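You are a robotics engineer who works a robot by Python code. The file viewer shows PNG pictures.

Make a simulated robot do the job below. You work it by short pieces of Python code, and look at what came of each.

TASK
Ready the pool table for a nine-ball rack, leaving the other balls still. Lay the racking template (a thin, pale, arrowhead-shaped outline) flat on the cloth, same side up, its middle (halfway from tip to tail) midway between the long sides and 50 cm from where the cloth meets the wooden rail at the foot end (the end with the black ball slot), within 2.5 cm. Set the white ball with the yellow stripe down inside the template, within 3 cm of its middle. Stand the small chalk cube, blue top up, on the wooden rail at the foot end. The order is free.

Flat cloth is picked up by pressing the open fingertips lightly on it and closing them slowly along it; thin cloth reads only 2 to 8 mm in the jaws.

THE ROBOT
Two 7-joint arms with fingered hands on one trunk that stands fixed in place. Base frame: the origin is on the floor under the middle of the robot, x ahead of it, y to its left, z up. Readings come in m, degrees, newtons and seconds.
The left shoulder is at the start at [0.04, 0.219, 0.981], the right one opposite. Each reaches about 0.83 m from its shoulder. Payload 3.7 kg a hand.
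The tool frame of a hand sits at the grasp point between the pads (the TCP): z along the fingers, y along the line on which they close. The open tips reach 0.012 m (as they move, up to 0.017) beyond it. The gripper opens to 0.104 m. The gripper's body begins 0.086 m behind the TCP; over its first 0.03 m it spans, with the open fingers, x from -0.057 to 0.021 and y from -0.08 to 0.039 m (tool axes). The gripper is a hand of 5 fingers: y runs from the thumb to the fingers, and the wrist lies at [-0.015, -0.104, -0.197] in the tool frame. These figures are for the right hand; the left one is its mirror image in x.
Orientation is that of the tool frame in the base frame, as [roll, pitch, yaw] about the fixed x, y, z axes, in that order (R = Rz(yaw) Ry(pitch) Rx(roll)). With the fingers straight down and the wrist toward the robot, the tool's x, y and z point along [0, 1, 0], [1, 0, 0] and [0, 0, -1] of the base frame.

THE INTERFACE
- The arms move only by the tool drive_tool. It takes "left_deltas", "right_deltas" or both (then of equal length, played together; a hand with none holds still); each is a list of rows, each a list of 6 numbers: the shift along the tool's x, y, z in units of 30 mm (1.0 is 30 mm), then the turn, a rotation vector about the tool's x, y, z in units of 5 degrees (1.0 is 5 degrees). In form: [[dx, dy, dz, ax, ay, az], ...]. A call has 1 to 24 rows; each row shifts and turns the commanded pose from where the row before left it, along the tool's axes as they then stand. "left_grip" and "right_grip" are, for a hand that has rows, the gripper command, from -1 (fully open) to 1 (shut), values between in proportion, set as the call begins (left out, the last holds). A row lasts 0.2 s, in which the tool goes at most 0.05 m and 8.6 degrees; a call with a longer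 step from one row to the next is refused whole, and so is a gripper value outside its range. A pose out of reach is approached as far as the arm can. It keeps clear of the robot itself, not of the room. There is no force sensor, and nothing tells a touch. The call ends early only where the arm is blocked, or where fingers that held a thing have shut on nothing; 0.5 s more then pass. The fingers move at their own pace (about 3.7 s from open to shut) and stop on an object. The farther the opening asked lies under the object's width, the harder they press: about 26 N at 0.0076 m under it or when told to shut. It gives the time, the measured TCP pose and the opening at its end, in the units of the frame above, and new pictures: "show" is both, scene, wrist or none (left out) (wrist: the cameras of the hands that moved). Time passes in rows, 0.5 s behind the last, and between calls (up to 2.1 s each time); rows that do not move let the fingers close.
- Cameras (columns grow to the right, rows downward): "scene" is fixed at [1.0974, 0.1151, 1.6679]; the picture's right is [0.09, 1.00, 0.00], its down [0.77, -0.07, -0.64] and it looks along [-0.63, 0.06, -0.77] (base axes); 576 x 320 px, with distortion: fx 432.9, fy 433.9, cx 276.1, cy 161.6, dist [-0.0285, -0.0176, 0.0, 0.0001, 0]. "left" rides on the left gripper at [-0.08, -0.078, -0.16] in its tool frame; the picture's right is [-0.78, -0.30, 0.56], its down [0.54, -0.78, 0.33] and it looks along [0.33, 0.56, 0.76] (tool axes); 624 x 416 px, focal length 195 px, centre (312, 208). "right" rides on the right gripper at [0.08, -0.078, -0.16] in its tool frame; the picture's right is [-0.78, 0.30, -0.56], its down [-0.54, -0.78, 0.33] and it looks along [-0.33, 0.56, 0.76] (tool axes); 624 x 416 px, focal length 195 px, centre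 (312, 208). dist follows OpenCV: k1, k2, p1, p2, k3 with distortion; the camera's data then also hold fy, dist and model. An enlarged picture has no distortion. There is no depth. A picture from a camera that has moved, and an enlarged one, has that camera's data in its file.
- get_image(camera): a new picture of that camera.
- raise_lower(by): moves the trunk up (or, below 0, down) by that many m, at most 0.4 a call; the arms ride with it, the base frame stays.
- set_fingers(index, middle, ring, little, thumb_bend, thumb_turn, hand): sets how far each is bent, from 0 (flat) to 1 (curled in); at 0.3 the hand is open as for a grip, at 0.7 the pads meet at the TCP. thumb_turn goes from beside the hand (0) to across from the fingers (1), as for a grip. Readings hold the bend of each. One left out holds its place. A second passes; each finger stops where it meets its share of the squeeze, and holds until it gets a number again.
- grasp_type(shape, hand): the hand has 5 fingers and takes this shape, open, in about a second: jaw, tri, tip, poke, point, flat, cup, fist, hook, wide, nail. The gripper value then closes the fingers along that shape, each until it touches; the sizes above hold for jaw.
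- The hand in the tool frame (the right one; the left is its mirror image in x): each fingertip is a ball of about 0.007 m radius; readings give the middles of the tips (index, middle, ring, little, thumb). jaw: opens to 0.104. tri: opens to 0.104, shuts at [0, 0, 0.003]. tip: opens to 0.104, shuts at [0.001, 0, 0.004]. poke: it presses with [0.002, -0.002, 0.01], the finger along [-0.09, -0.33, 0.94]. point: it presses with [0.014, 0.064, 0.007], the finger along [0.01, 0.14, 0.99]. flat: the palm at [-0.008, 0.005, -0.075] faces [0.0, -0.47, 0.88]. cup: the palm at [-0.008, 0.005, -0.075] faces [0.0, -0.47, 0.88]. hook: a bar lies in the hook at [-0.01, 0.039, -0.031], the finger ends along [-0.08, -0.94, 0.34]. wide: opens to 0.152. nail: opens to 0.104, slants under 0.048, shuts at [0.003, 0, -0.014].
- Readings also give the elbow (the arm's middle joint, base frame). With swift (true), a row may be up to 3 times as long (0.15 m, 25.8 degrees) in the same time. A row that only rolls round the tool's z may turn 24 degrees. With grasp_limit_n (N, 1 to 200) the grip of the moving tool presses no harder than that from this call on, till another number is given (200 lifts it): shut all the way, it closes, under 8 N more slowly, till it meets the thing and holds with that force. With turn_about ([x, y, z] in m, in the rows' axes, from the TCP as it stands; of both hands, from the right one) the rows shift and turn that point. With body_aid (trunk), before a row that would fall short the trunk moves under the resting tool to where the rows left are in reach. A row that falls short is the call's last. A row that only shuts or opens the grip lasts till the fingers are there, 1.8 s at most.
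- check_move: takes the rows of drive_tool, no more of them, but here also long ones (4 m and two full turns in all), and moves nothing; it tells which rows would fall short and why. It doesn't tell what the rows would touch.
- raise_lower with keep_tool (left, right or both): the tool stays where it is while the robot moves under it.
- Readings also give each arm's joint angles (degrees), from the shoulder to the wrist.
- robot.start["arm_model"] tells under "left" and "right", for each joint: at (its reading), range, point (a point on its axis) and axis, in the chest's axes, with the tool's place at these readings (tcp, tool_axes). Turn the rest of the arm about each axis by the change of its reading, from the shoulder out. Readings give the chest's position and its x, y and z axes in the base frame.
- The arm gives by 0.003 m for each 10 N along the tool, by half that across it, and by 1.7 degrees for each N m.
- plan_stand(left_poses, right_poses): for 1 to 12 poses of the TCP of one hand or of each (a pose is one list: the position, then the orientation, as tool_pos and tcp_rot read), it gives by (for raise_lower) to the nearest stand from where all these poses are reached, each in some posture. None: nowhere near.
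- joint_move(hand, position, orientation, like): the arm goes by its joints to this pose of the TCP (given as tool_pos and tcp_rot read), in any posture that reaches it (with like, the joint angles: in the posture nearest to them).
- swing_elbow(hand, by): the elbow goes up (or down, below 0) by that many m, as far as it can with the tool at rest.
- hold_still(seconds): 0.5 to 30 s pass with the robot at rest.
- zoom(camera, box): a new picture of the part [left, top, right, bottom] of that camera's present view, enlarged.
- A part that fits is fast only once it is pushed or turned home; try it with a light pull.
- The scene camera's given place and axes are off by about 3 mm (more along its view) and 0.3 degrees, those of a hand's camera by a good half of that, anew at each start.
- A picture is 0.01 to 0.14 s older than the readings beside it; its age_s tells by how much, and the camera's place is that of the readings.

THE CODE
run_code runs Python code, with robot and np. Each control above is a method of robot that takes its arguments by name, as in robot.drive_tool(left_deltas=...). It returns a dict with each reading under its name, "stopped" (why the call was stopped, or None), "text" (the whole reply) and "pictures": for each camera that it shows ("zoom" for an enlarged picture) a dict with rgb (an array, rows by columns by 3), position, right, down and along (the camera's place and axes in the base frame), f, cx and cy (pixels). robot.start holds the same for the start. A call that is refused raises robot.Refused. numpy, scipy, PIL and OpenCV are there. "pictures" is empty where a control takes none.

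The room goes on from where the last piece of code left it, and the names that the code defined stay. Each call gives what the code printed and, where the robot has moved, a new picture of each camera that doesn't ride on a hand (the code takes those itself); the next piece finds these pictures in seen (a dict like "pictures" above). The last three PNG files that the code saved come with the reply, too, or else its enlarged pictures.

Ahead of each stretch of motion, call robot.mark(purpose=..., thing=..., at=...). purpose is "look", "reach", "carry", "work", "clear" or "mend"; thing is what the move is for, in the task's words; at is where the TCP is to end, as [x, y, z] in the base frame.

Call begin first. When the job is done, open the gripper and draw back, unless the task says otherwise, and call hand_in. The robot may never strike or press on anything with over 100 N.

Request:
begin()

```text
The code runs in /workdir/runs/start0.
time: 0.0
left_tool_pos: [0.4241, 0.411, 1.0607]
left_tcp_rot: [-179.9, 0.0, 90.2]
left_grip_width: 0.104
left_shape: jaw
left_bend: [0.3, 0.3, 0.3, 0.3, 0.3, 0.97]
left_fingertips: [[-0.0061, 0.0574, 0.0026], [0.0106, 0.0594, 0.0047], [0.028, 0.0598, -0.0002], [0.0435, 0.0571, -0.0194], [0.0001, -0.0593, 0.0018]]
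left_joint angles: [94.7, 64.2, -35.4, 94.4, 77.1, -115.3, 20.7]
left_elbow: [0.188, 0.498, 1.0091]
right_tool_pos: [0.4246, 0.0371, 1.0643]
right_tcp_rot: [-179.9, 0.1, 89.9]
right_grip_width: 0.1039
right_shape: jaw
right_bend: [0.3, 0.3, 0.3, 0.3, 0.3, 0.97]
right_fingertips: [[0.0063, 0.0581, 0.0031], [-0.0112, 0.0592, 0.0037], [-0.0283, 0.0589, -0.0006], [-0.0426, 0.0576, -0.019], [-0.0001, -0.0589, 0.0017]]
right_joint angles: [122.3, 9.4, -73.4, 89.0, -95.1, 105.6, -101.8]
right_elbow: [0.3048, -0.2514, 1.1561]
trunk travel left (down, up): [-0.218, 0.254]
chest position: [0.0019, 0.0016, 0.9802]
chest axes: [[1.0, 0.0004, -0.0011], [-0.0004, 1.0, -0.002], [0.0011, 0.002, 1.0]]
at 0 s; pictures: scene
```

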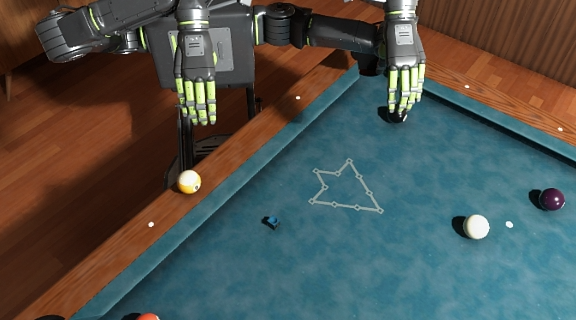

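```python
from PIL import Image
import json
print({k:v for k,v in robot.start.items() if k not in('pictures','text')})
sc=robot.start['pictures']['scene']
print({k:v for k,v in sc.items() if k!='rgb'})
Image.fromarray(sc['rgb']).resize((1728,960),Image.LANCZOS).save('s.png')
L0=robot.get_image(camera='left')['pictures']['left']
R0=robot.get_image(camera='right')['pictures']['right']
for n,p in (('l',L0),('r',R0)):
    print({k:v for k,v in p.items() if k!='rgb'})
    Image.fromarray(p['rgb']).resize((1248,832),Image.LANCZOS).save(n+'.png')
```

```text
{'stopped': None, 'time': 0.0, 'left_tool_pos': [0.4241, 0.411, 1.0607], 'left_tcp_rot': [-179.9, 0.0, 90.2], 'left_grip_width': 0.104, 'left_shape': 'jaw', 'left_bend': [0.3, 0.3, 0.3, 0.3, 0.3, 0.97], 'left_fingertips': [[-0.0061, 0.0574, 0.0026], [0.0106, 0.0594, 0.0047], [0.028, 0.0598, -0.0002], [0.0435, 0.0571, -0.0194], [0.0001, -0.0593, 0.0018]], 'left_joint angles': [94.7, 64.2, -35.4, 94.4, 77.1, -115.3, 20.7], 'left_elbow': [0.188, 0.498, 1.0091], 'right_tool_pos': [0.4246, 0.0371, 1.0643], 'right_tcp_rot': [-179.9, 0.1, 89.9], 'right_grip_width': 0.1039, 'right_shape': 'jaw', 'right_bend': [0.3, 0.3, 0.3, 0.3, 0.3, 0.97], 'right_fingertips': [[0.0063, 0.0581, 0.0031], [-0.0112, 0.0592, 0.0037], [-0.0283, 0.0589, -0.0006], [-0.0426, 0.0576, -0.019], [-0.0001, -0.0589, 0.0017]], 'right_joint angles': [122.3, 9.4, -73.4, 89.0, -95.1, 105.6, -101.8], 'right_elbow': [0.3048, -0.2514, 1.1561], 'trunk travel left (down, up)': [-0.218, 0.254], 'chest position': [0.0019, 0.0016, 0.9802], 'chest axes': [[1.0, 0.0004, -0.0011], [-0.0004, 1.0, -0.002], [0.0011, 0.002, 1.0]], 'arm_model': {'left': {'at': [94.71, 64.16, -35.44, 94.39, 77.09, -115.28, 20.73], 'range': [[-66.0, 170.0], [-23.0, 147.0], [-147.0, 147.0], [2.0, 144.0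], [-164.0, 164.0], [-115.0, 115.0], [-172.0, 172.0]], 'point': [[0.039, 0.1487, 0.0009], [0.039, 0.2172, 0.0011], [0.0803, 0.3028, 0.0047], [0.1858, 0.4976, 0.0302], [0.2343, 0.4849, 0.1119], [0.3175, 0.4207, 0.281], [0.3506, 0.4208, 0.2371]], 'axis': [[0.0, -1.0, -0.002], [-0.0831, -0.002, 0.9965], [-0.4344, -0.8999, -0.038], [0.7789, -0.3541, -0.5176], [-0.4178, 0.3226, -0.8494], [-0.2819, -0.9347, -0.2163], [-0.6026, -0.003, 0.7981]], 'slides': [False, False, False, False, False, False, False], 'tcp': [0.4221, 0.4064, 0.0838], 'tool_axes': [[-0.0005, 1.0, 0.0033], [1.0, 0.0005, 0.0009], [0.0009, 0.0033, -1.0]]}, 'right': {'at': [122.25, 9.45, -73.39, 89.02, -95.11, 105.64, -101.79], 'range': [[-66.0, 170.0], [-23.0, 147.0], [-147.0, 147.0], [2.0, 144.0], [-164.0, 164.0], [-115.0, 115.0], [-172.0, 172.0]], 'point': [[0.039, -0.1526, 0.0003], [0.039, -0.2211, 0.0002], [0.1183, -0.2368, 0.0503], [0.303, -0.2546, 0.1739], [0.3192, -0.17, 0.2158], [0.3181, 0.0175, 0.2829], [0.3512, 0.0176, 0.239]], 'axis': [[0.0, -1.0, -0.002], [0.5345, 0.0017, -0.8451], [0.8337, -0.1652, 0.5269], [-0.5519, -0.2835, 0.7842], [-0.0056, 0.9417, 0.3365], [-0.7814, 0.2059, -0.5891], [0.6024, 0.0026, -0.7982]], 'slides': [False, False, False, False, False, False, False], 'tcp': [0.4227, 0.0331, 0.0857], 'tool_axes': [[-0.0003, 1.0, 0.003], [1.0, 0.0003, 0.0007], [0.0007, 0.003, -1.0]]}}}
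{'position': array([1.0974, 0.1151, 1.6679]), 'right': array([0.0945, 0.9955, 0.    ]), 'down': array([ 0.7684, -0.0729, -0.6359]), 'along': array([-0.633 ,  0.0601, -0.7718]), 'f': 432.9, 'cx': 276.1, 'cy': 161.6, 'fy': 433.9, 'dist': array([-0.0285, -0.0176,  0.    ,  0.0001,  0.    ]), 'model': 'radial', 'age_s': 0.097}
{'position': array([0.3488, 0.3316, 1.2204]), 'right': array([-0.296 , -0.7769, -0.5557]), 'down': array([-0.7775,  0.5339, -0.3324]), 'along': array([ 0.5549,  0.3336, -0.7621]), 'f': 195.1, 'cx': 312.0, 'cy': 208.0, 'age_s': 0.026}
{'position': array([0.3483, 0.1179, 1.2242]), 'right': array([ 0.2976, -0.7747,  0.5579]), 'down': array([-0.7764, -0.5365, -0.3307]), 'along': array([ 0.5555, -0.3348, -0.7612]), 'f': 195.1, 'cx': 312.0, 'cy': 208.0, 'age_s': 0.029}
at 0 s; pictures: s.png, l.png, r.png
```

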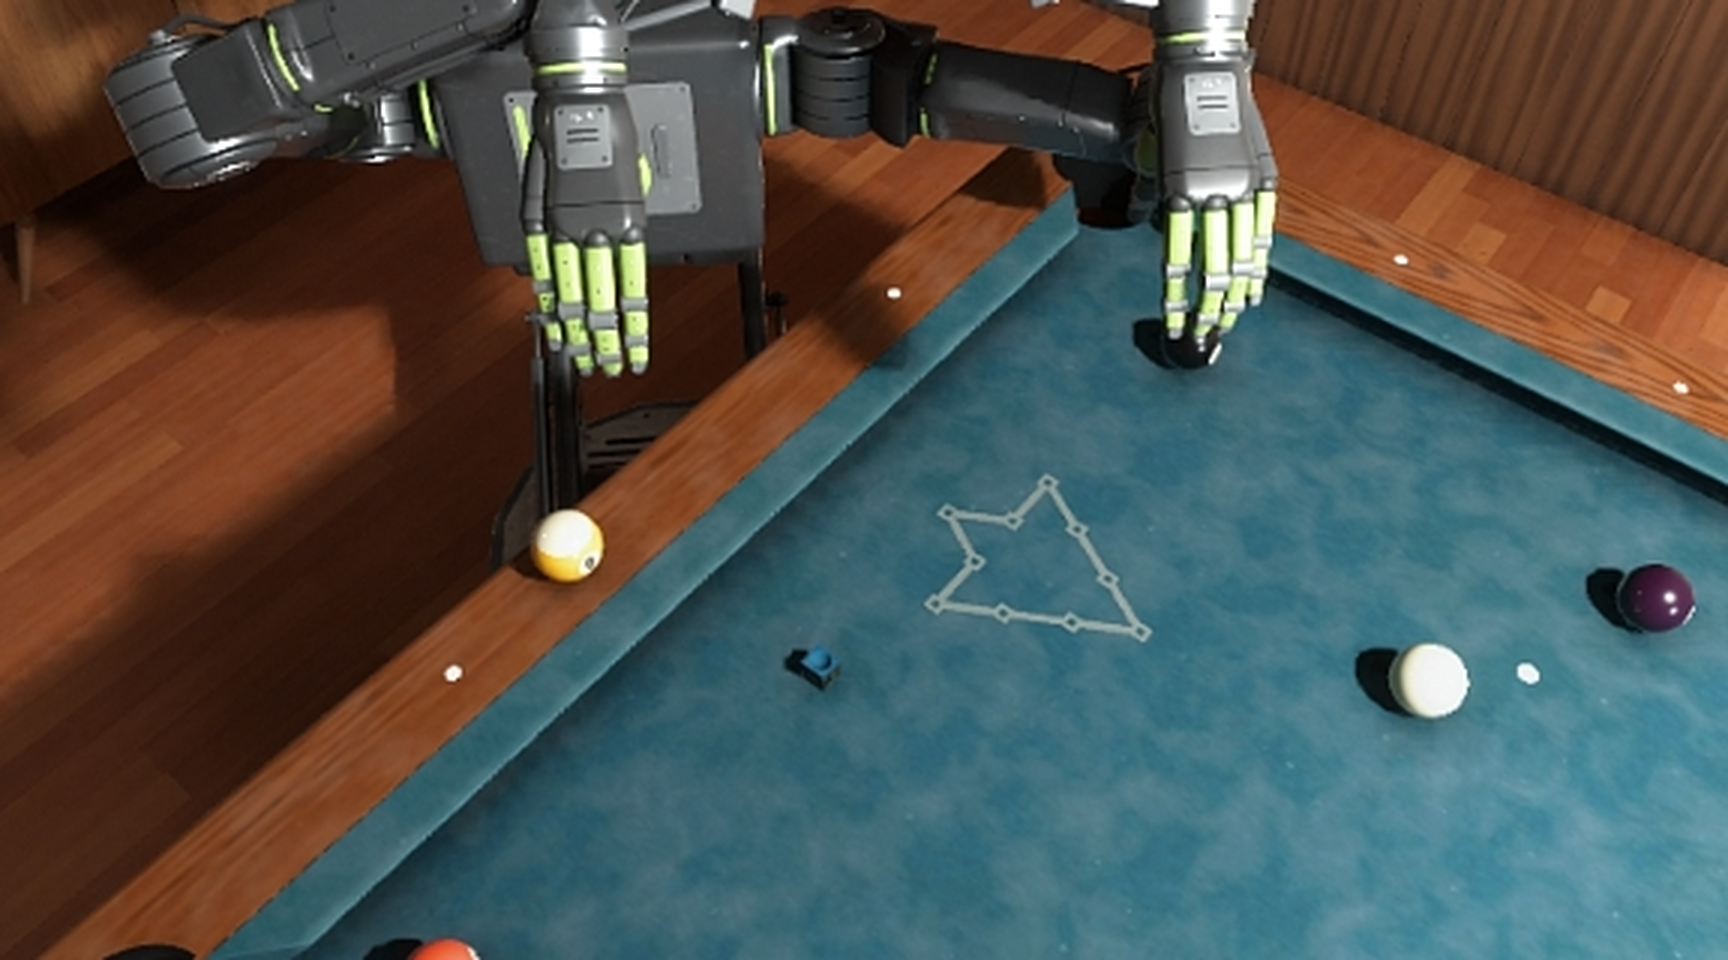

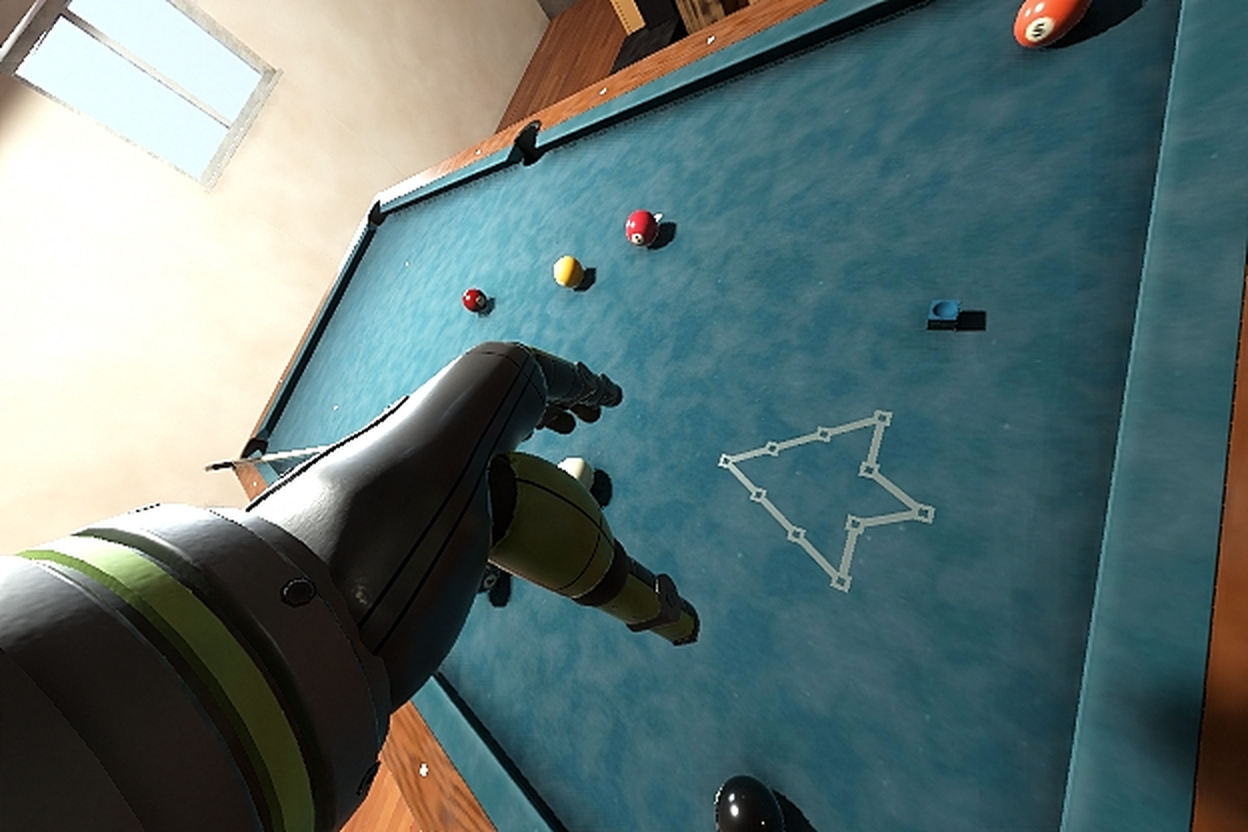

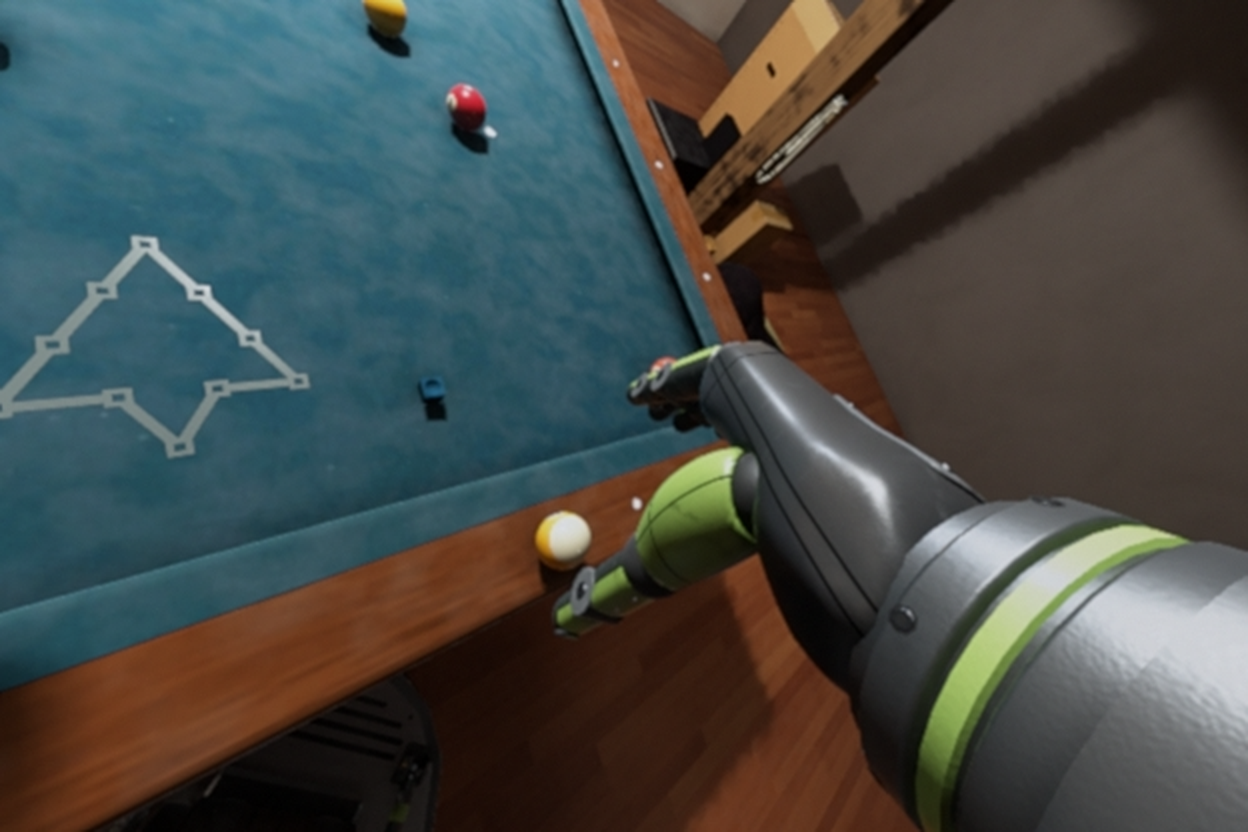

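```python
import cv2
from scipy.spatial.transform import Rotation as Rot
def ray(p,u,v):
    fx=p['f']; fy=p.get('fy',fx)
    if p.get('dist') is not None:
        K=np.array([[fx,0,p['cx']],[0,fy,p['cy']],[0,0,1]])
        x,y=cv2.undistortPoints(np.array([[[u,v]]],float),K,np.array(p['dist'],float))[0,0]
    else:
        x=(u-p['cx'])/fx; y=(v-p['cy'])/fy
    d=np.array(p['along'])+x*np.array(p['right'])+y*np.array(p['down'])
    return np.array(p['position']),d/np.linalg.norm(d)
def onz(p,u,v,z):
    o,d=ray(p,u,v); return o+d*(z-o[2])/d[2]
def tri(*obs):
    A=np.zeros((3,3));b=np.zeros(3);rs=[]
    for p,u,v in obs:
        o,d=ray(p,u,v);M=np.eye(3)-np.outer(d,d);A+=M;b+=M@o;rs.append((M,o))
    X=np.linalg.solve(A,b)
    return X,[float(np.linalg.norm(M@(X-o))) for M,o in rs]
def proj(p,X):
    q=np.array(X)-p['position']; x=q@p['right']/(q@p['along']); y=q@p['down']/(q@p['along'])
    if p.get('dist') is not None:
        k1,k2,p1,p2,k3=p['dist'];r2=x*x+y*y;s=1+k1*r2+k2*r2*r2+k3*r2**3
        x,y=x*s+2*p1*x*y+p2*(r2+2*x*x),y*s+p1*(r2+2*y*y)+2*p2*x*y
    return np.array([p['cx']+p['f']*x,p['cy']+p.get('fy',p['f'])*y])
def zoom(cam,box,name=None):
    z=robot.zoom(camera=cam,box=box)['pictures']['zoom']
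    if name: Image.fromarray(z['rgb']).save(name)
    return z
zs=zoom('scene',[295,140,395,230],'a.png')
zl=zoom('left',[350,195,480,305],'b.png')
zr=zoom('right',[0,105,170,240],'c.png')
for z in (zs,zl,zr): print(z['rgb'].shape,{k:v for k,v in z.items() if k!='rgb'})
```

```text
(320, 576, 3) {'position': array([1.0974, 0.1151, 1.6679]), 'right': array([0.0945, 0.9955, 0.    ]), 'down': array([ 0.7684, -0.0729, -0.6359]), 'along': array([-0.633 ,  0.0601, -0.7718]), 'f': 1539.0, 'cx': 42.4, 'cy': 76.5, 'age_s': 0.097}
(416, 624, 3) {'position': array([0.3488, 0.3316, 1.2204]), 'right': array([-0.296 , -0.7769, -0.5557]), 'down': array([-0.7775,  0.5339, -0.3324]), 'along': array([ 0.5549,  0.3336, -0.7621]), 'f': 738.0, 'cx': -77.5, 'cy': 49.2, 'age_s': 0.026}
(416, 624, 3) {'position': array([0.3483, 0.1179, 1.2242]), 'right': array([ 0.2976, -0.7747,  0.5579]), 'down': array([-0.7764, -0.5365, -0.3307]), 'along': array([ 0.5555, -0.3348, -0.7612]), 'f': 601.3, 'cx': 961.4, 'cy': 317.4, 'age_s': 0.029}
at 0 s; pictures: a.png, b.png, c.png
```

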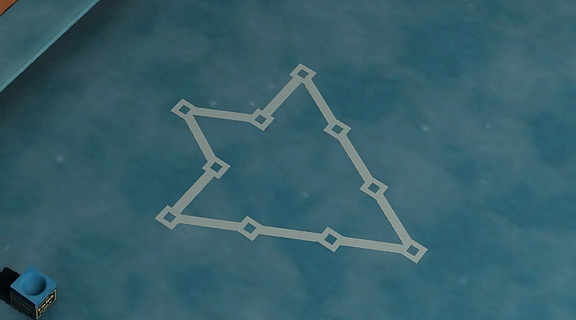

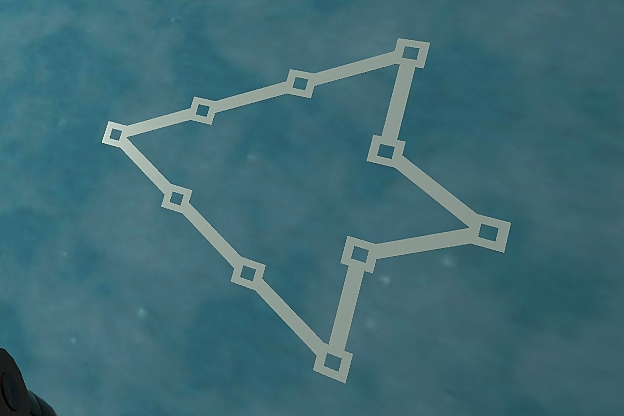

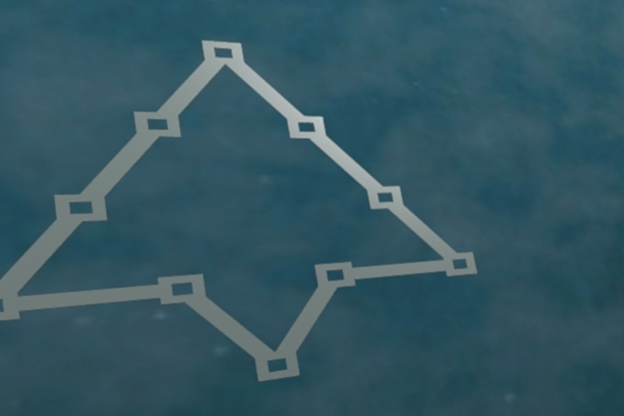

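```python
pts={'tip':((414,251),(115,134),(223,52)),
'r1':((330,238.5),(202.5,110),(306.5,127)),
'r2':((251,228),(300.5,83.5),(385,197)),
'rw':((169,217),(411,52.5),(460,264)),
'rn':((216,167),(386,150),(335,274.5)),
'tail':((183.5,108.5),(488,233.5),(277.5,365)),
'ln':((262,119.5),(360,254),(182,289)),
'lw':((302,73),(333,361.5),None),
'l2':((337.5,129.5),(248,272),(81,207.5)),
'l1':((374,188),(177,198),(157.5,124))}
T={}
for k,v in pts.items():
    obs=[(p,*q) for p,q in zip((zs,zl,zr),v) if q]
    X,r=tri(*obs);T[k]=X;print(k,X.round(4),np.round(r,4), tri(*obs[1:])[0].round(4) if len(obs)==3 else '')
za=zoom('scene',[140,150,300,240],'a.png')
zb=zoom('left',[440,135,510,180],'b.png')
zc=zoom('right',[190,170,350,300],'c.png')
```

```text
tip [0.5375 0.4252 0.7616] [0.0036 0.0003 0.0033] [0.5408 0.4265 0.7538]
r1 [0.5221 0.3693 0.7627] [0.0031 0.0002 0.0033] [0.5254 0.3702 0.7543]
r2 [0.5076 0.315  0.7623] [0.0039 0.0007 0.0035] [0.5101 0.3143 0.7553]
rw [0.4929 0.2595 0.7627] [0.0032 0.0003 0.0032] [0.4952 0.2583 0.7556]
rn [0.453  0.2997 0.7629] [0.0034 0.0004 0.0031] [0.4546 0.2989 0.7565]
tail [0.3976 0.2849 0.7628] [0.003  0.0007 0.0036] [0.3988 0.2845 0.754 ]
ln [0.4126 0.3405 0.7616] [0.0042 0.0008 0.0036] [0.4137 0.3399 0.7547]
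lw [0.3721 0.3809 0.7653] [0.0015 0.0015] 
l2 [0.4275 0.3951 0.7617] [0.0037 0.0005 0.0032] [0.4289 0.3956 0.7546]
l1 [0.4821 0.4099 0.7618] [0.0035 0.0005 0.0032] [0.4844 0.4107 0.7545]
at 0 s; pictures: a.png, b.png, c.png
```

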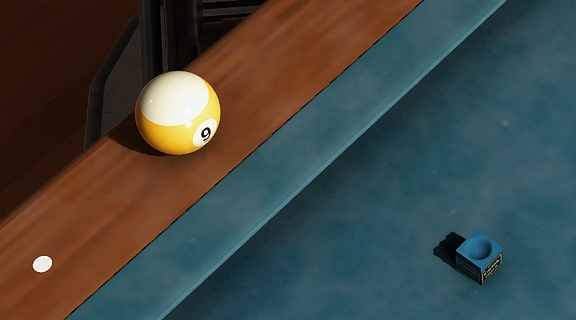

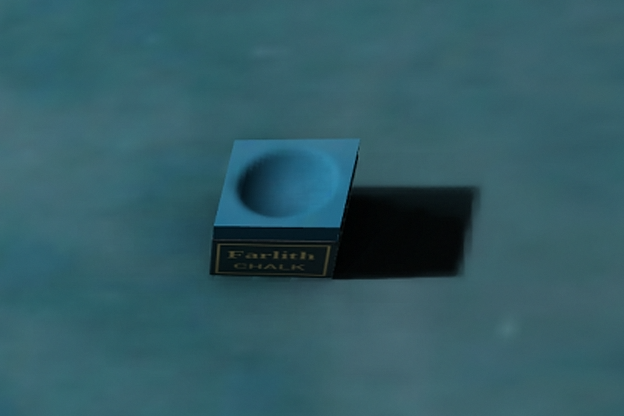

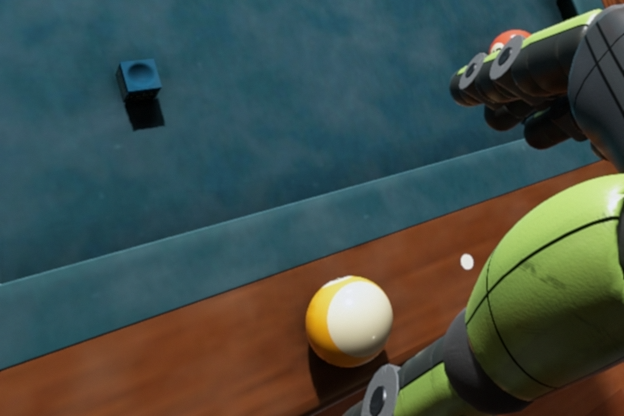

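```python
def projv(p,X):
    q=X-np.array(p['position']); a=q@p['along']; x=q@p['right']/a; y=q@p['down']/a
    bad=a<=0.01
    if p.get('dist') is not None:
        k1,k2,p1,p2,k3=p['dist'];r2=x*x+y*y;s=1+k1*r2+k2*r2*r2+k3*r2**3
        bad|=r2>1
        x,y=x*s+2*p1*x*y+p2*(r2+2*x*x),y*s+p1*(r2+2*y*y)+2*p2*x*y
    u=p['cx']+p['f']*x;v=p['cy']+p.get('fy',p['f'])*y
    u[bad]=-10;v[bad]=-10
    return u,v
def ortho(p,z,xr,yr,res,grid=0.1):
    xs=np.arange(xr[1],xr[0],-res);ys=np.arange(yr[1],yr[0],-res)
    Y,X=np.meshgrid(ys,xs);P=np.stack([X,Y,np.full_like(X,z)],-1)
    u,v=projv(p,P)
    im=cv2.remap(p['rgb'],u.astype('f4'),v.astype('f4'),cv2.INTER_CUBIC)
    if grid:
        for x in np.arange(np.ceil(xr[0]/grid)*grid,xr[1],grid):
            r=int(round((xr[1]-x)/res)); cv2.putText(im,'%.2f'%x,(2,r),0,0.4,(255,255,0))
            for y in np.arange(np.ceil(yr[0]/grid)*grid,yr[1],grid):
                c=int(round((yr[1]-y)/res)); cv2.drawMarker(im,(c,r),(255,255,0),0,5)
        for y in np.arange(np.ceil(yr[0]/grid)*grid,yr[1],grid):
            c=int(round((yr[1]-y)/res)); cv2.putText(im,'%.2f'%y,(c-10,12),0,0.4,(255,255,0))
    return im
for n,p in (('a',sc),('b',L0),('c',R0)):
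    Image.fromarray(ortho(p,0.80,(-0.2,1.8),(-0.6,1.5),0.002)).save(n+'.png')
```

```text
at 0 s; pictures: a.png, b.png, c.png
```

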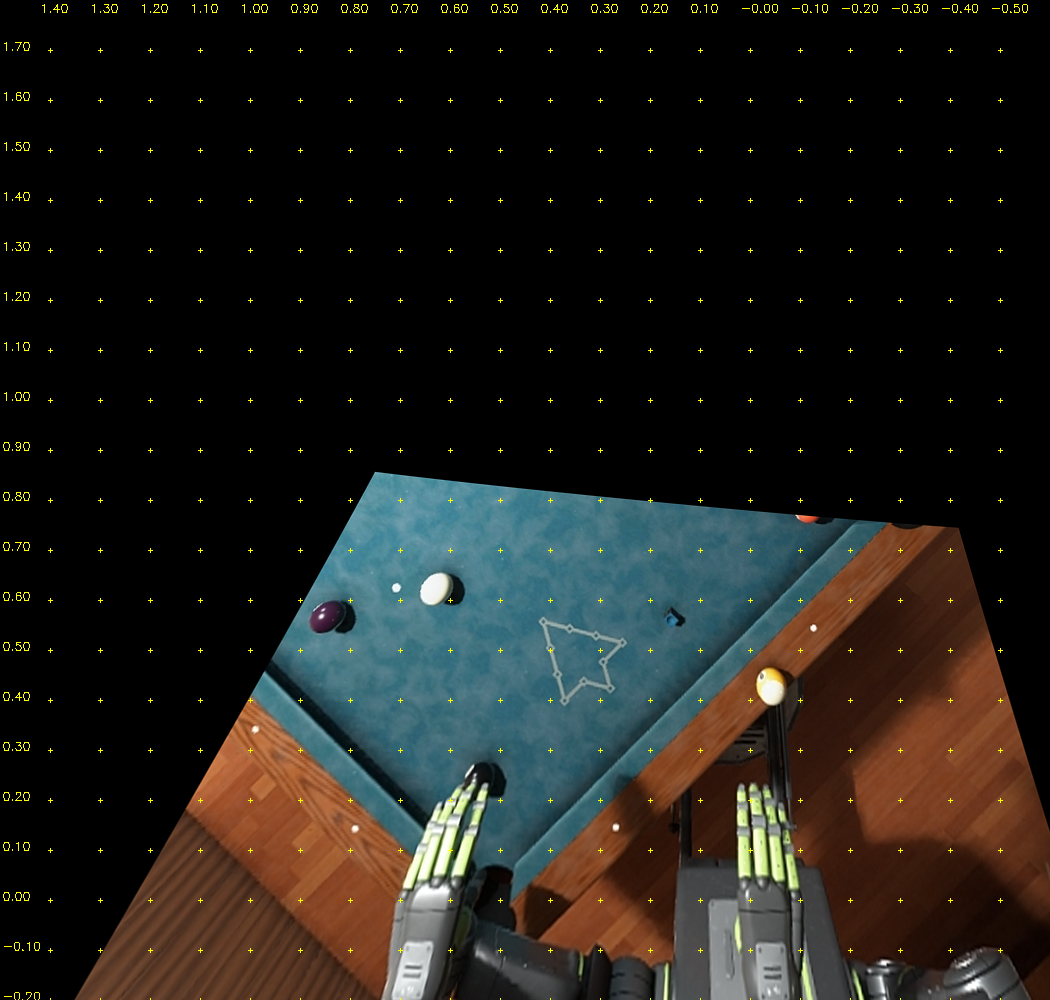

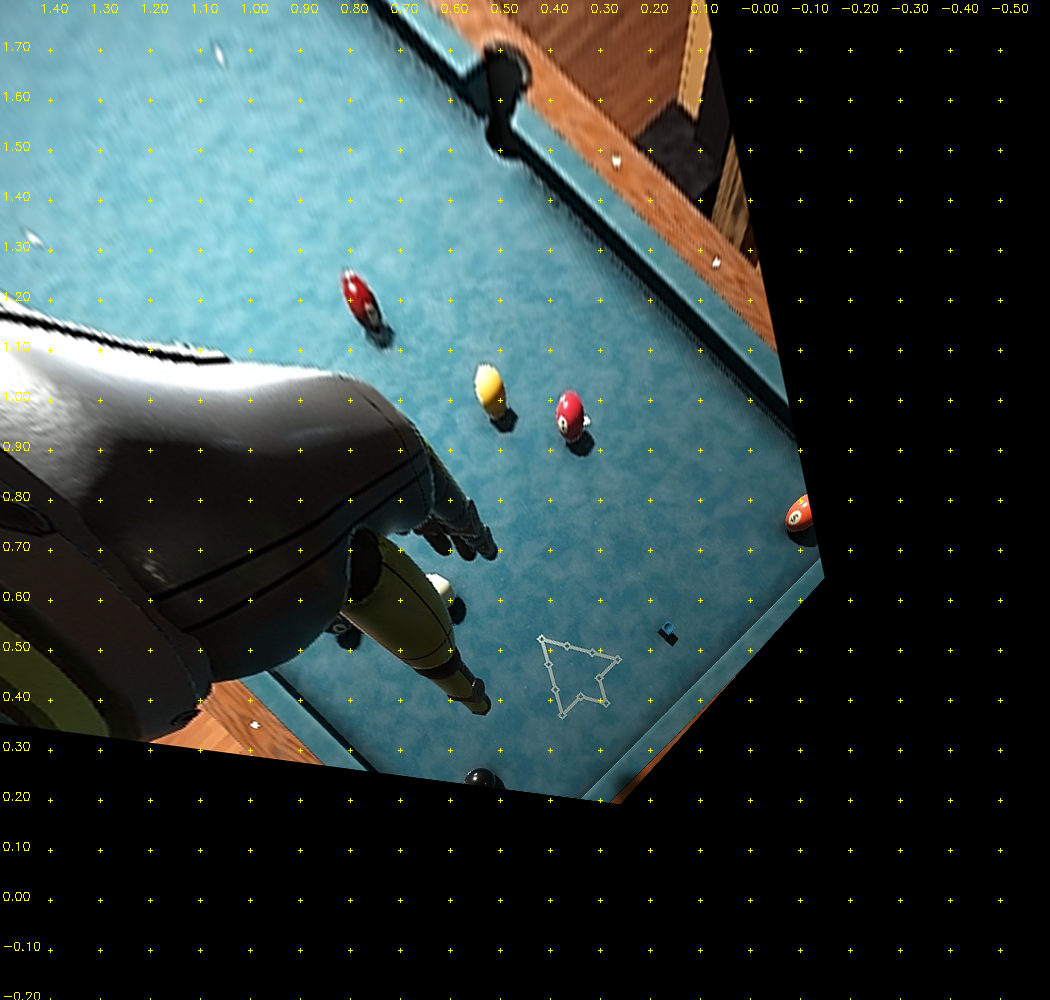

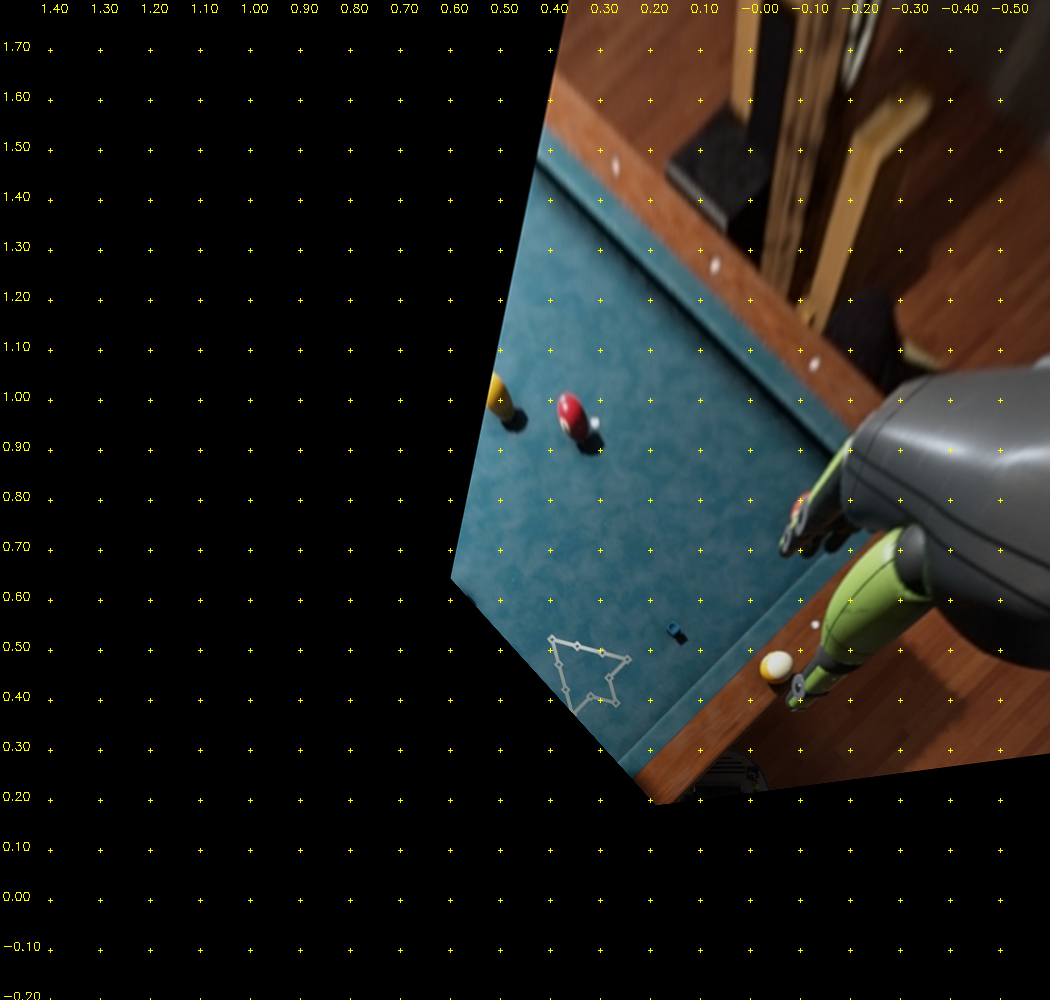

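```python
def blob(cam,p,X,w=30):
    u,v=proj(p,X)
    H,W=p['rgb'].shape[:2]
    bw=W/6;bh=H/6
    l=min(max(u-bw/2,0),W-bw);t=min(max(v-bh/2,0),H-bh)
    z=zoom(cam,[int(l),int(t),int(l+bw),int(t+bh)])
    u,v=proj(z,X);im=z['rgb'].astype(float).min(-1)
    u0,v0=int(max(u-w,0)),int(max(v-w,0))
    c=im[v0:int(v+w),u0:int(u+w)]
    m=(c>(c.max()+np.median(c))/2).astype('u1')
    n,lab,st,ce=cv2.connectedComponentsWithStats(m)
    i=1+np.argmax(st[1:,4])
    return z,ce[i][0]+u0,ce[i][1]+v0,st[i,4]
D={}
cand={'fL':((0.145,0.27,0.8),'s'),'fR':((0.547,-0.128,0.8),'sr'),'L1':((0.143,0.79,0.8),'s'),'L2':((0.345,0.99,0.8),'sl'),
'R1':((1.072,-0.128,0.8),'r'),'R2':((1.272,0.07,0.8),'lr'),'R3':((1.47,0.268,0.8),'lr')}
cams={'s':('scene',sc),'l':('left',L0),'r':('right',R0)}
for k,(X,cs) in cand.items():
    D[k]=[]
    for c in cs:
        z,u,v,a=blob(*cams[c],X);D[k].append((c,z,u,v));print(k,c,round(u,1),round(v,1),a,onz(z,u,v,0.8).round(4))
    if len(cs)>1: print('   ',tri(*[d[1:] for d in D[k]]))
zoom('right',[60,290,260,416],'a.png')
zoom('left',[90,80,290,260],'b.png')
zoom('scene',[130,60,330,200],'c.png');
```

```text
fL s 293.5 167.0 329 [0.1483 0.2702 0.8   ]
fR s 301.0 157.5 662 [ 0.5457 -0.1252  0.8   ]
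fR r 326.3 206.5 521 [ 0.5514 -0.1316  0.8   ]
    (array([ 0.54857051, -0.12555331,  0.80618882]), [0.0021280706717797687, 0.0021280706717797205])
L1 s 291.2 166.8 301 [0.1454 0.7911 0.8   ]
L2 s 478.5 160.7 380 [0.3432 0.9907 0.8   ]
L2 l 316.8 232.8 464 [0.3493 0.9888 0.8   ]
    (array([0.34885178, 0.98392481, 0.80480042]), [0.0014878862164270147, 0.0014878862164271255])
R1 r 320.0 213.7 152 [ 1.0714 -0.1306  0.8   ]
R2 l 319.7 119.8 186 [1.2702 0.0688 0.8   ]
R2 r 314.6 213.0 131 [1.2693 0.0681 0.8   ]
    (array([1.27341872, 0.0678956 , 0.798303  ]), [0.00019739020923139925, 0.0001973902092312172])
R3 l 316.0 209.8 102 [1.4697 0.268  0.8   ]
R3 r 317.3 189.9 114 [1.4674 0.2668 0.8   ]
    (array([1.47479488, 0.26772757, 0.79763528]), [0.00040923023538860705, 0.00040923023538820454])
at 0 s; pictures: a.png, b.png, c.png
```

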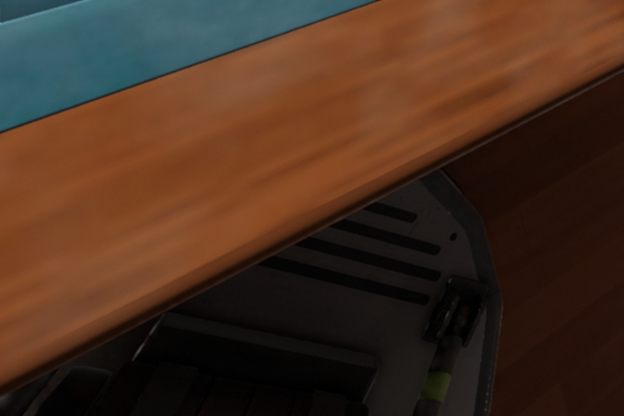

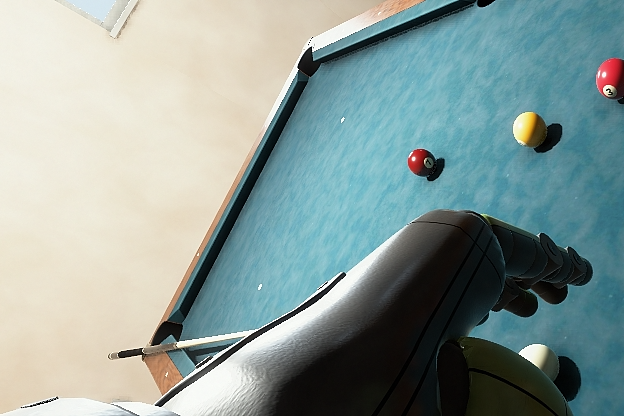

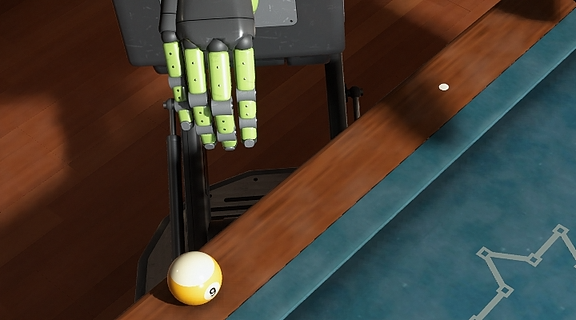

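```python
from scipy.optimize import least_squares
def corr(p,c):
    q=dict(p);R=Rot.from_rotvec(c[3:]).as_matrix()
    B=np.stack([p['right'],p['down'],p['along']],1)
    q['position']=p['position']+B@c[:3]
    B2=B@R
    q['right'],q['down'],q['along']=B2.T
    return q
obs=[]
for k,v in pts.items():
    for c,p,q in zip('slr',(zs,zl,zr),v):
        if q: obs.append((k,0,c,p,*q))
for k,v in D.items():
    for c,z,u,vv in v: obs.append((k,1,c,z,u,vv))
names=list(pts)+list(D)
x0=np.r_[np.zeros(18),0.76,0.8,np.concatenate([T[k][:2] if k in T else cand[k][0][:2] for k in names])]
sig=np.r_[[.003,.003,.005]+[np.radians(.3)]*3,([.0018,.0018,.003]+[np.radians(.18)]*3)*2]/1.3
def res(x):
    r=list(x[:18]/sig)
    for k,l,c,p,u,v in obs:
        i=names.index(k);X=np.r_[x[20+2*i:22+2*i],x[18+l]]
        j='slr'.index(c)
        r+=list((proj(corr(p,x[6*j:6*j+6]),X)-(u,v))/0.7)
    return np.array(r)
S=least_squares(res,x0,x_scale='jac');x=S.x
cov=np.linalg.inv(S.jac.T@S.jac)
print(S.cost,x[18:20],np.sqrt(np.diag(cov))[18:20]);print((x[:18]/sig).round(2))
C={c:x[6*j:6*j+6] for j,c in enumerate('slr')}
P={k:x[20+2*i:22+2*i] for i,k in enumerate(names)}
for k in P: print(k,P[k].round(4))
zc_,zr_=x[18:20]
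ul=P['R3']-P['R1']+P['L2']-P['L1'];print(np.degrees(np.arctan2(ul[1],ul[0])));w=P['fL']-P['fR'];print(np.degrees(np.arctan2(w[1],w[0])),np.linalg.norm(w))
zb1=zoom('scene',[140,155,236,208],'a.png')
zb2=zoom('right',[230,235,334,304],'b.png')
zk=zoom('right',[164,160,268,229],'c.png')
```

```text
11.132030649292009 [0.76161304 0.8034622 ] [0.00262649 0.00238706]
[-0.67  0.13 -0.13 -0.41 -0.61  0.18  0.21 -0.09  0.23  0.28  0.43 -0.67
 -0.38 -0.27 -0.71  0.27 -0.23  0.03]
tip [0.5376 0.424 ]
r1 [0.5225 0.3684]
r2 [0.508  0.3139]
rw [0.4934 0.2584]
rn [0.4533 0.2987]
tail [0.398  0.2838]
ln [0.4128 0.339 ]
lw [0.3724 0.3787]
l2 [0.4276 0.3938]
l1 [0.4823 0.4086]
fL [0.1552 0.2646]
fR [ 0.5497 -0.1285]
L1 [0.1532 0.7816]
L2 [0.3495 0.9798]
R1 [ 1.0669 -0.1274]
R2 [1.2641 0.0703]
R3 [1.4615 0.2681]
45.13741464451691
135.09765005649544 0.5569806778584526
at 0 s; pictures: a.png, b.png, c.png
```

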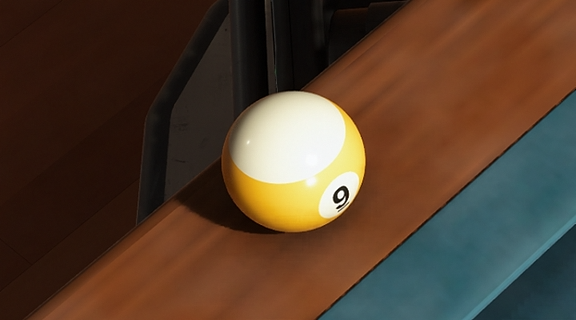

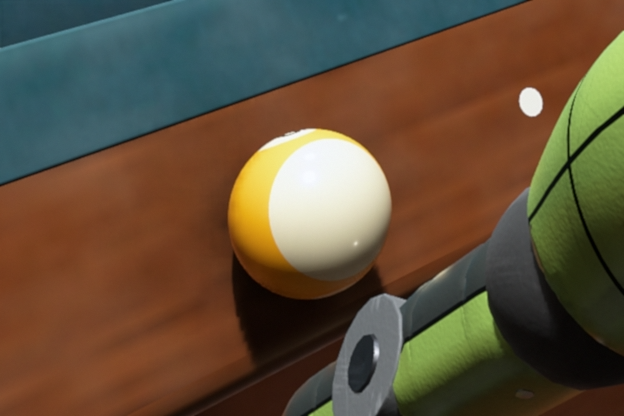

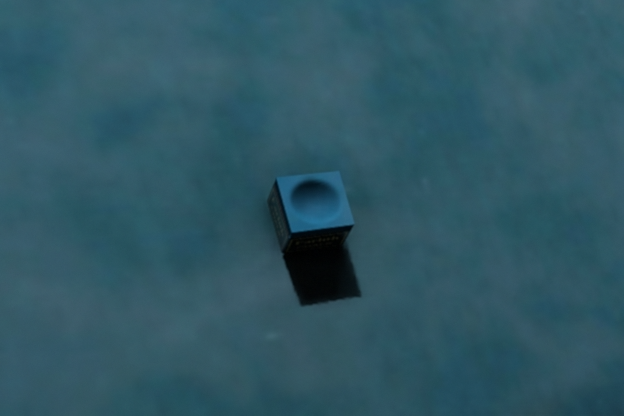

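```python
cs=lambda p:corr(p,C['s']);cl=lambda p:corr(p,C['l']);cr=lambda p:corr(p,C['r'])
a=np.radians(45.12);U=np.array([np.cos(a),np.sin(a)]);V=np.array([-np.sin(a),np.cos(a)])
ball,r=tri((cs(zb1),294,162),(cr(zb2),310,213.5));print('ball',ball,r,'diam',144/zb1['f']*((ball-sc['position'])@sc['along']))
print('line',[ (onz(p,u,v,zr_)[:2]@U).round(4) for p,u,v in [(cs(zb1),318,319),(cs(zb1),575,90),(cr(zb2),0,184),(cr(zb2),530,1),(cs(za),67,319),(cs(za),422,1),(cr(zc),0,369)]])
print('outer',[ (onz(p,u,v,zr_)[:2]@U).round(4) for p,u,v in [(cs(zb1),28,319),(cs(zb1),410,2),(cr(zb2),190,412)]])
print('nose',[ (onz(p,u,v,zr_-0.004)[:2]@U).round(4) for p,u,v in [(cs(za),163,319),(cr(zb2),0,47)]])
print('sights U',P['fL']@U,P['fR']@U,'ball U',ball[:2]@U,ball[:2]@V)
print('V',{k:round(P[k]@V,4) for k in D})
# chalk
cL=[(233,140),(359,139),(340,227),(214,226)]
cR=[(277,178),(339,171),(354,224),(291,232)]
for i in range(4):
    print(onz(cl(zb),*cL[i],0.784).round(4),onz(cr(zk),*cR[i],0.784).round(4))
ch=[tri((cl(zb),*cL[i]),(cr(zk),*cR[(i+1)%4])) for i in range(4)]
for c in ch: print(c)
print(tri((cs(za),479,249),(cl(zb),287,182),(cr(zk),315,201)))
for n,u,v in (('white',1430/3,681/3),('purple',1657/3,598/3),('black',1191/3,340/3),('orange',443/3,980/3)): print(n,onz(cs(sc),u,v,zc_+.0286))
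```

```text
ball [ 0.45570041 -0.0399994   0.83057726] [0.0003214619136500788, 0.00032146191365007567] diam 0.05810354628340187
line [np.float64(0.34), np.float64(0.3398), np.float64(0.3391), np.float64(0.3382), np.float64(0.3406), np.float64(0.3393), np.float64(0.3395)]
outer [np.float64(0.2508), np.float64(0.2504), np.float64(0.2461)]
nose [np.float64(0.3855), np.float64(0.3833)]
sights U 0.29701583492384515 0.2967985678498414 ball U 0.2932102437109468 -0.3511275654492387
V {'fL': np.float64(0.0768), 'fR': np.float64(-0.4802), 'L1': np.float64(0.4429), 'L2': np.float64(0.4437), 'R1': np.float64(-0.8459), 'R2': np.float64(-0.8461), 'R3': np.float64(-0.8464)}
[0.5683 0.1569 0.784 ] [0.5524 0.1715 0.784 ]
[0.5526 0.1414 0.784 ] [0.5681 0.1563 0.784 ]
[0.537  0.1566 0.784 ] [0.5525 0.1408 0.784 ]
[0.5524 0.1722 0.784 ] [0.5369 0.1564 0.784 ]
(array([0.56885795, 0.15637924, 0.78261101]), [9.305472474592263e-05, 9.30547247458255e-05])
(array([0.55307337, 0.14088105, 0.78282403]), [5.5290100136711024e-05, 5.529010013654591e-05])
(array([0.53709026, 0.15646994, 0.78368113]), [4.767364898540804e-05, 4.7673648985154695e-05])
(array([0.5531446 , 0.17164756, 0.78242395]), [1.6923654631324233e-05, 1.6923654631402238e-05])
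(array([0.55291245, 0.1564052 , 0.78307283]), [0.00018818186901262005, 0.0002882346718338674, 0.0001832428327988056])
white [0.62228367 0.62914769 0.79021304]
purple [0.56558592 0.84943481 0.79021304]
black [0.23379417 0.54395119 0.79021304]
orange [ 0.78228445 -0.11856667  0.79021304]
at 0 s; pictures: none, as the robot has not moved
```

```python
from scipy.interpolate import CubicSpline, PchipInterpolator
from scipy.spatial.transform import Slerp
ZC,ZR=float(zc_),float(zr_)
U0,V0=0.3395,-0.2015
TGT=(U0+0.5)*U+V0*V; print('target',TGT)
def RR(yaw,tilt=0,roll=0):
    # yaw: heading of tool y ; tilt: fingers lean forward ; roll about the heading
    B=np.array([[0,1,0],[1,0,0],[0,0,-1.]]).T
    return Rot.from_euler('z',yaw,degrees=True)*Rot.from_euler('x',roll,degrees=True)*Rot.from_euler('y',-tilt,degrees=True)*Rot.from_matrix(B)
def pose(r,h): return np.array(r[h+'_tool_pos']),Rot.from_euler('xyz',r[h+'_tcp_rot'],degrees=True)
last=robot.start
cmd={h:pose(last,h) for h in('left','right')}
def bez(ctrl,n=400):
    t=np.linspace(0,1,n)[:,None];c=[np.array(p,float)[None]*np.ones_like(t) for p in ctrl]
    while len(c)>1: c=[(1-t)*a+t*b for a,b in zip(c[:-1],c[1:])]
    return c[0]
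def plan(start,ctrl,R1=None,step=0.04,n=None,rspan=(0,1),ramp=0.25):
    p0,R0_=start
    if R1 is None:R1=R0_
    c=bez([p0]+list(ctrl));s=np.r_[0,np.cumsum(np.linalg.norm(np.diff(c,axis=0),axis=1))]
    ang=np.degrees((R0_.inv()*R1).magnitude())
    if n is None: n=int(np.ceil(max(s[-1]/step,ang/7.5/(rspan[1]-rspan[0]),1)/(1-ramp)))
    tt=(np.arange(n)+.5)/n;v=np.minimum(1,np.minimum(tt,1-tt)/max(ramp,1e-6));f=np.cumsum(v)/v.sum()
    sl=Slerp([0,1],Rot.concatenate([R0_,R1]))
    return [(np.array([np.interp(k*s[-1],s,c[:,i]) for i in range(3)]),sl(float(np.clip((k-rspan[0])/(rspan[1]-rspan[0]),0,1)))) for k in f]
def rows(start,ps):
    out=[];p,R=start
    for q,Q in ps:
        out.append([float(v) for v in np.r_[R.inv().apply(q-p)/0.03,np.degrees((R.inv()*Q).as_rotvec())/5]]);p,R=q,Q
    return out
def rep(r,h):
    print('t',r['time'],'stopped',r['stopped'],'| pos',r[h+'_tool_pos'],'cmd',cmd[h][0].round(4),'rot',r[h+'_tcp_rot'],'cmd',cmd[h][1].as_euler('xyz',degrees=True).round(1),'w',r[h+'_grip_width'],'elbow',r[h+'_elbow'],'q',r[h+'_joint angles'],'chest',r['chest position'])
def go(h,ps,grip=None,show='wrist',**kw):
    global last
    a={h+'_deltas':rows(cmd[h],ps)}
    if grip is not None:a[h+'_grip']=grip
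    if show:a['show']=show
    r=robot.drive_tool(**a,**kw);last=r
    cmd[h]=ps[-1]
    rep(r,h)
    if r['stopped']: print(r['text'])
    return r
def chk(h,ps):
    r=robot.check_move(**{h+'_deltas':rows(cmd[h],ps)});print(r['text']);return r
chalk=np.array([0.5529,0.1564]);Rc=RR(45)
off=Rc.apply([0.0025,0,0])
cg=np.r_[chalk,ZC+0.020]+off
cp=np.r_[0.296*U-0.56*V,ZR+0.020]+off;print(cg,cp)
r=chk('right',[(cg+[0,0,.07],Rc),(cg,Rc),(cg+[0,0,.12],Rc),(cp+[0,0,.08],Rc),(cp,Rc),(np.array([0.5,-0.33,0.98]),RR(15))])
print({k:v for k,v in r.items() if k!='text'})
shift=TGT-(P['tip']+P['tail'])/2;print(shift)
for yaw,tilt in((0,20),(5,20),(5,15)):
    Rt=RR(yaw,tilt);ft=np.array([0.0025,0.059,0.0035])
    p0=np.r_[P['r1'],ZC+0.007]-Rt.apply(ft)
    chk('left',[(p0+[0,0,.05],Rt),(p0,Rt),(p0+np.r_[shift,0],Rt),(p0+np.r_[shift*1.07,0],Rt)])
Image.fromarray(ortho(cl(zl),ZC,(0.35,0.56),(0.24,0.45),0.00025,0.05)).save('a.png')
```

```text
target [0.73515169 0.45267482]
[0.55113223 0.15816777 0.78161304] [ 0.60390528 -0.18364031  0.8234622 ]
right hand would fall short: row 4, 5, 6 (row 4: joint 7 at its end (1 is at the shoulder); short by 0.14 m and 0.0 degrees; another posture of the arm reaches the last pose; with body_aid the robot looks for a place from which the rows are in reach)
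right fingertips at the last pose, as now bent (base frame): [[0.554, -0.31, 0.978], [0.56, -0.326, 0.977], [0.564, -0.342, 0.981], [0.566, -0.357, 1.0], [0.443, -0.346, 0.979]]
{'stopped': None, 'right hand would fall short': 'row 4, 5, 6 (row 4: joint 7 at its end (1 is at the shoulder); short by 0.14 m and 0.0 degrees; another posture of the arm reaches the last pose; with body_aid the robot looks for a place from which the rows are in reach)', 'right fingertips at the last pose, as now bent (base frame)': [[0.554, -0.31, 0.978], [0.56, -0.326, 0.977], [0.564, -0.342, 0.981], [0.566, -0.357, 1.0], [0.443, -0.346, 0.979]], 'pictures': {}}
[0.26733992 0.09876567]
every row is in reach
left fingertips at the last pose, as now bent (base frame): [[0.807, 0.463, 0.771], [0.809, 0.48, 0.771], [0.808, 0.497, 0.775], [0.799, 0.512, 0.792], [0.697, 0.469, 0.732]]
every row is in reach
left fingertips at the last pose, as now bent (base frame): [[0.808, 0.463, 0.771], [0.808, 0.48, 0.771], [0.806, 0.497, 0.775], [0.795, 0.511, 0.792], [0.698, 0.46, 0.732]]
every row is in reach
left fingertips at the last pose, as now bent (base frame): [[0.808, 0.463, 0.771], [0.808, 0.48, 0.771], [0.806, 0.497, 0.775], [0.797, 0.511, 0.792], [0.695, 0.46, 0.742]]
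at 0 s; pictures: scene, a.png
```

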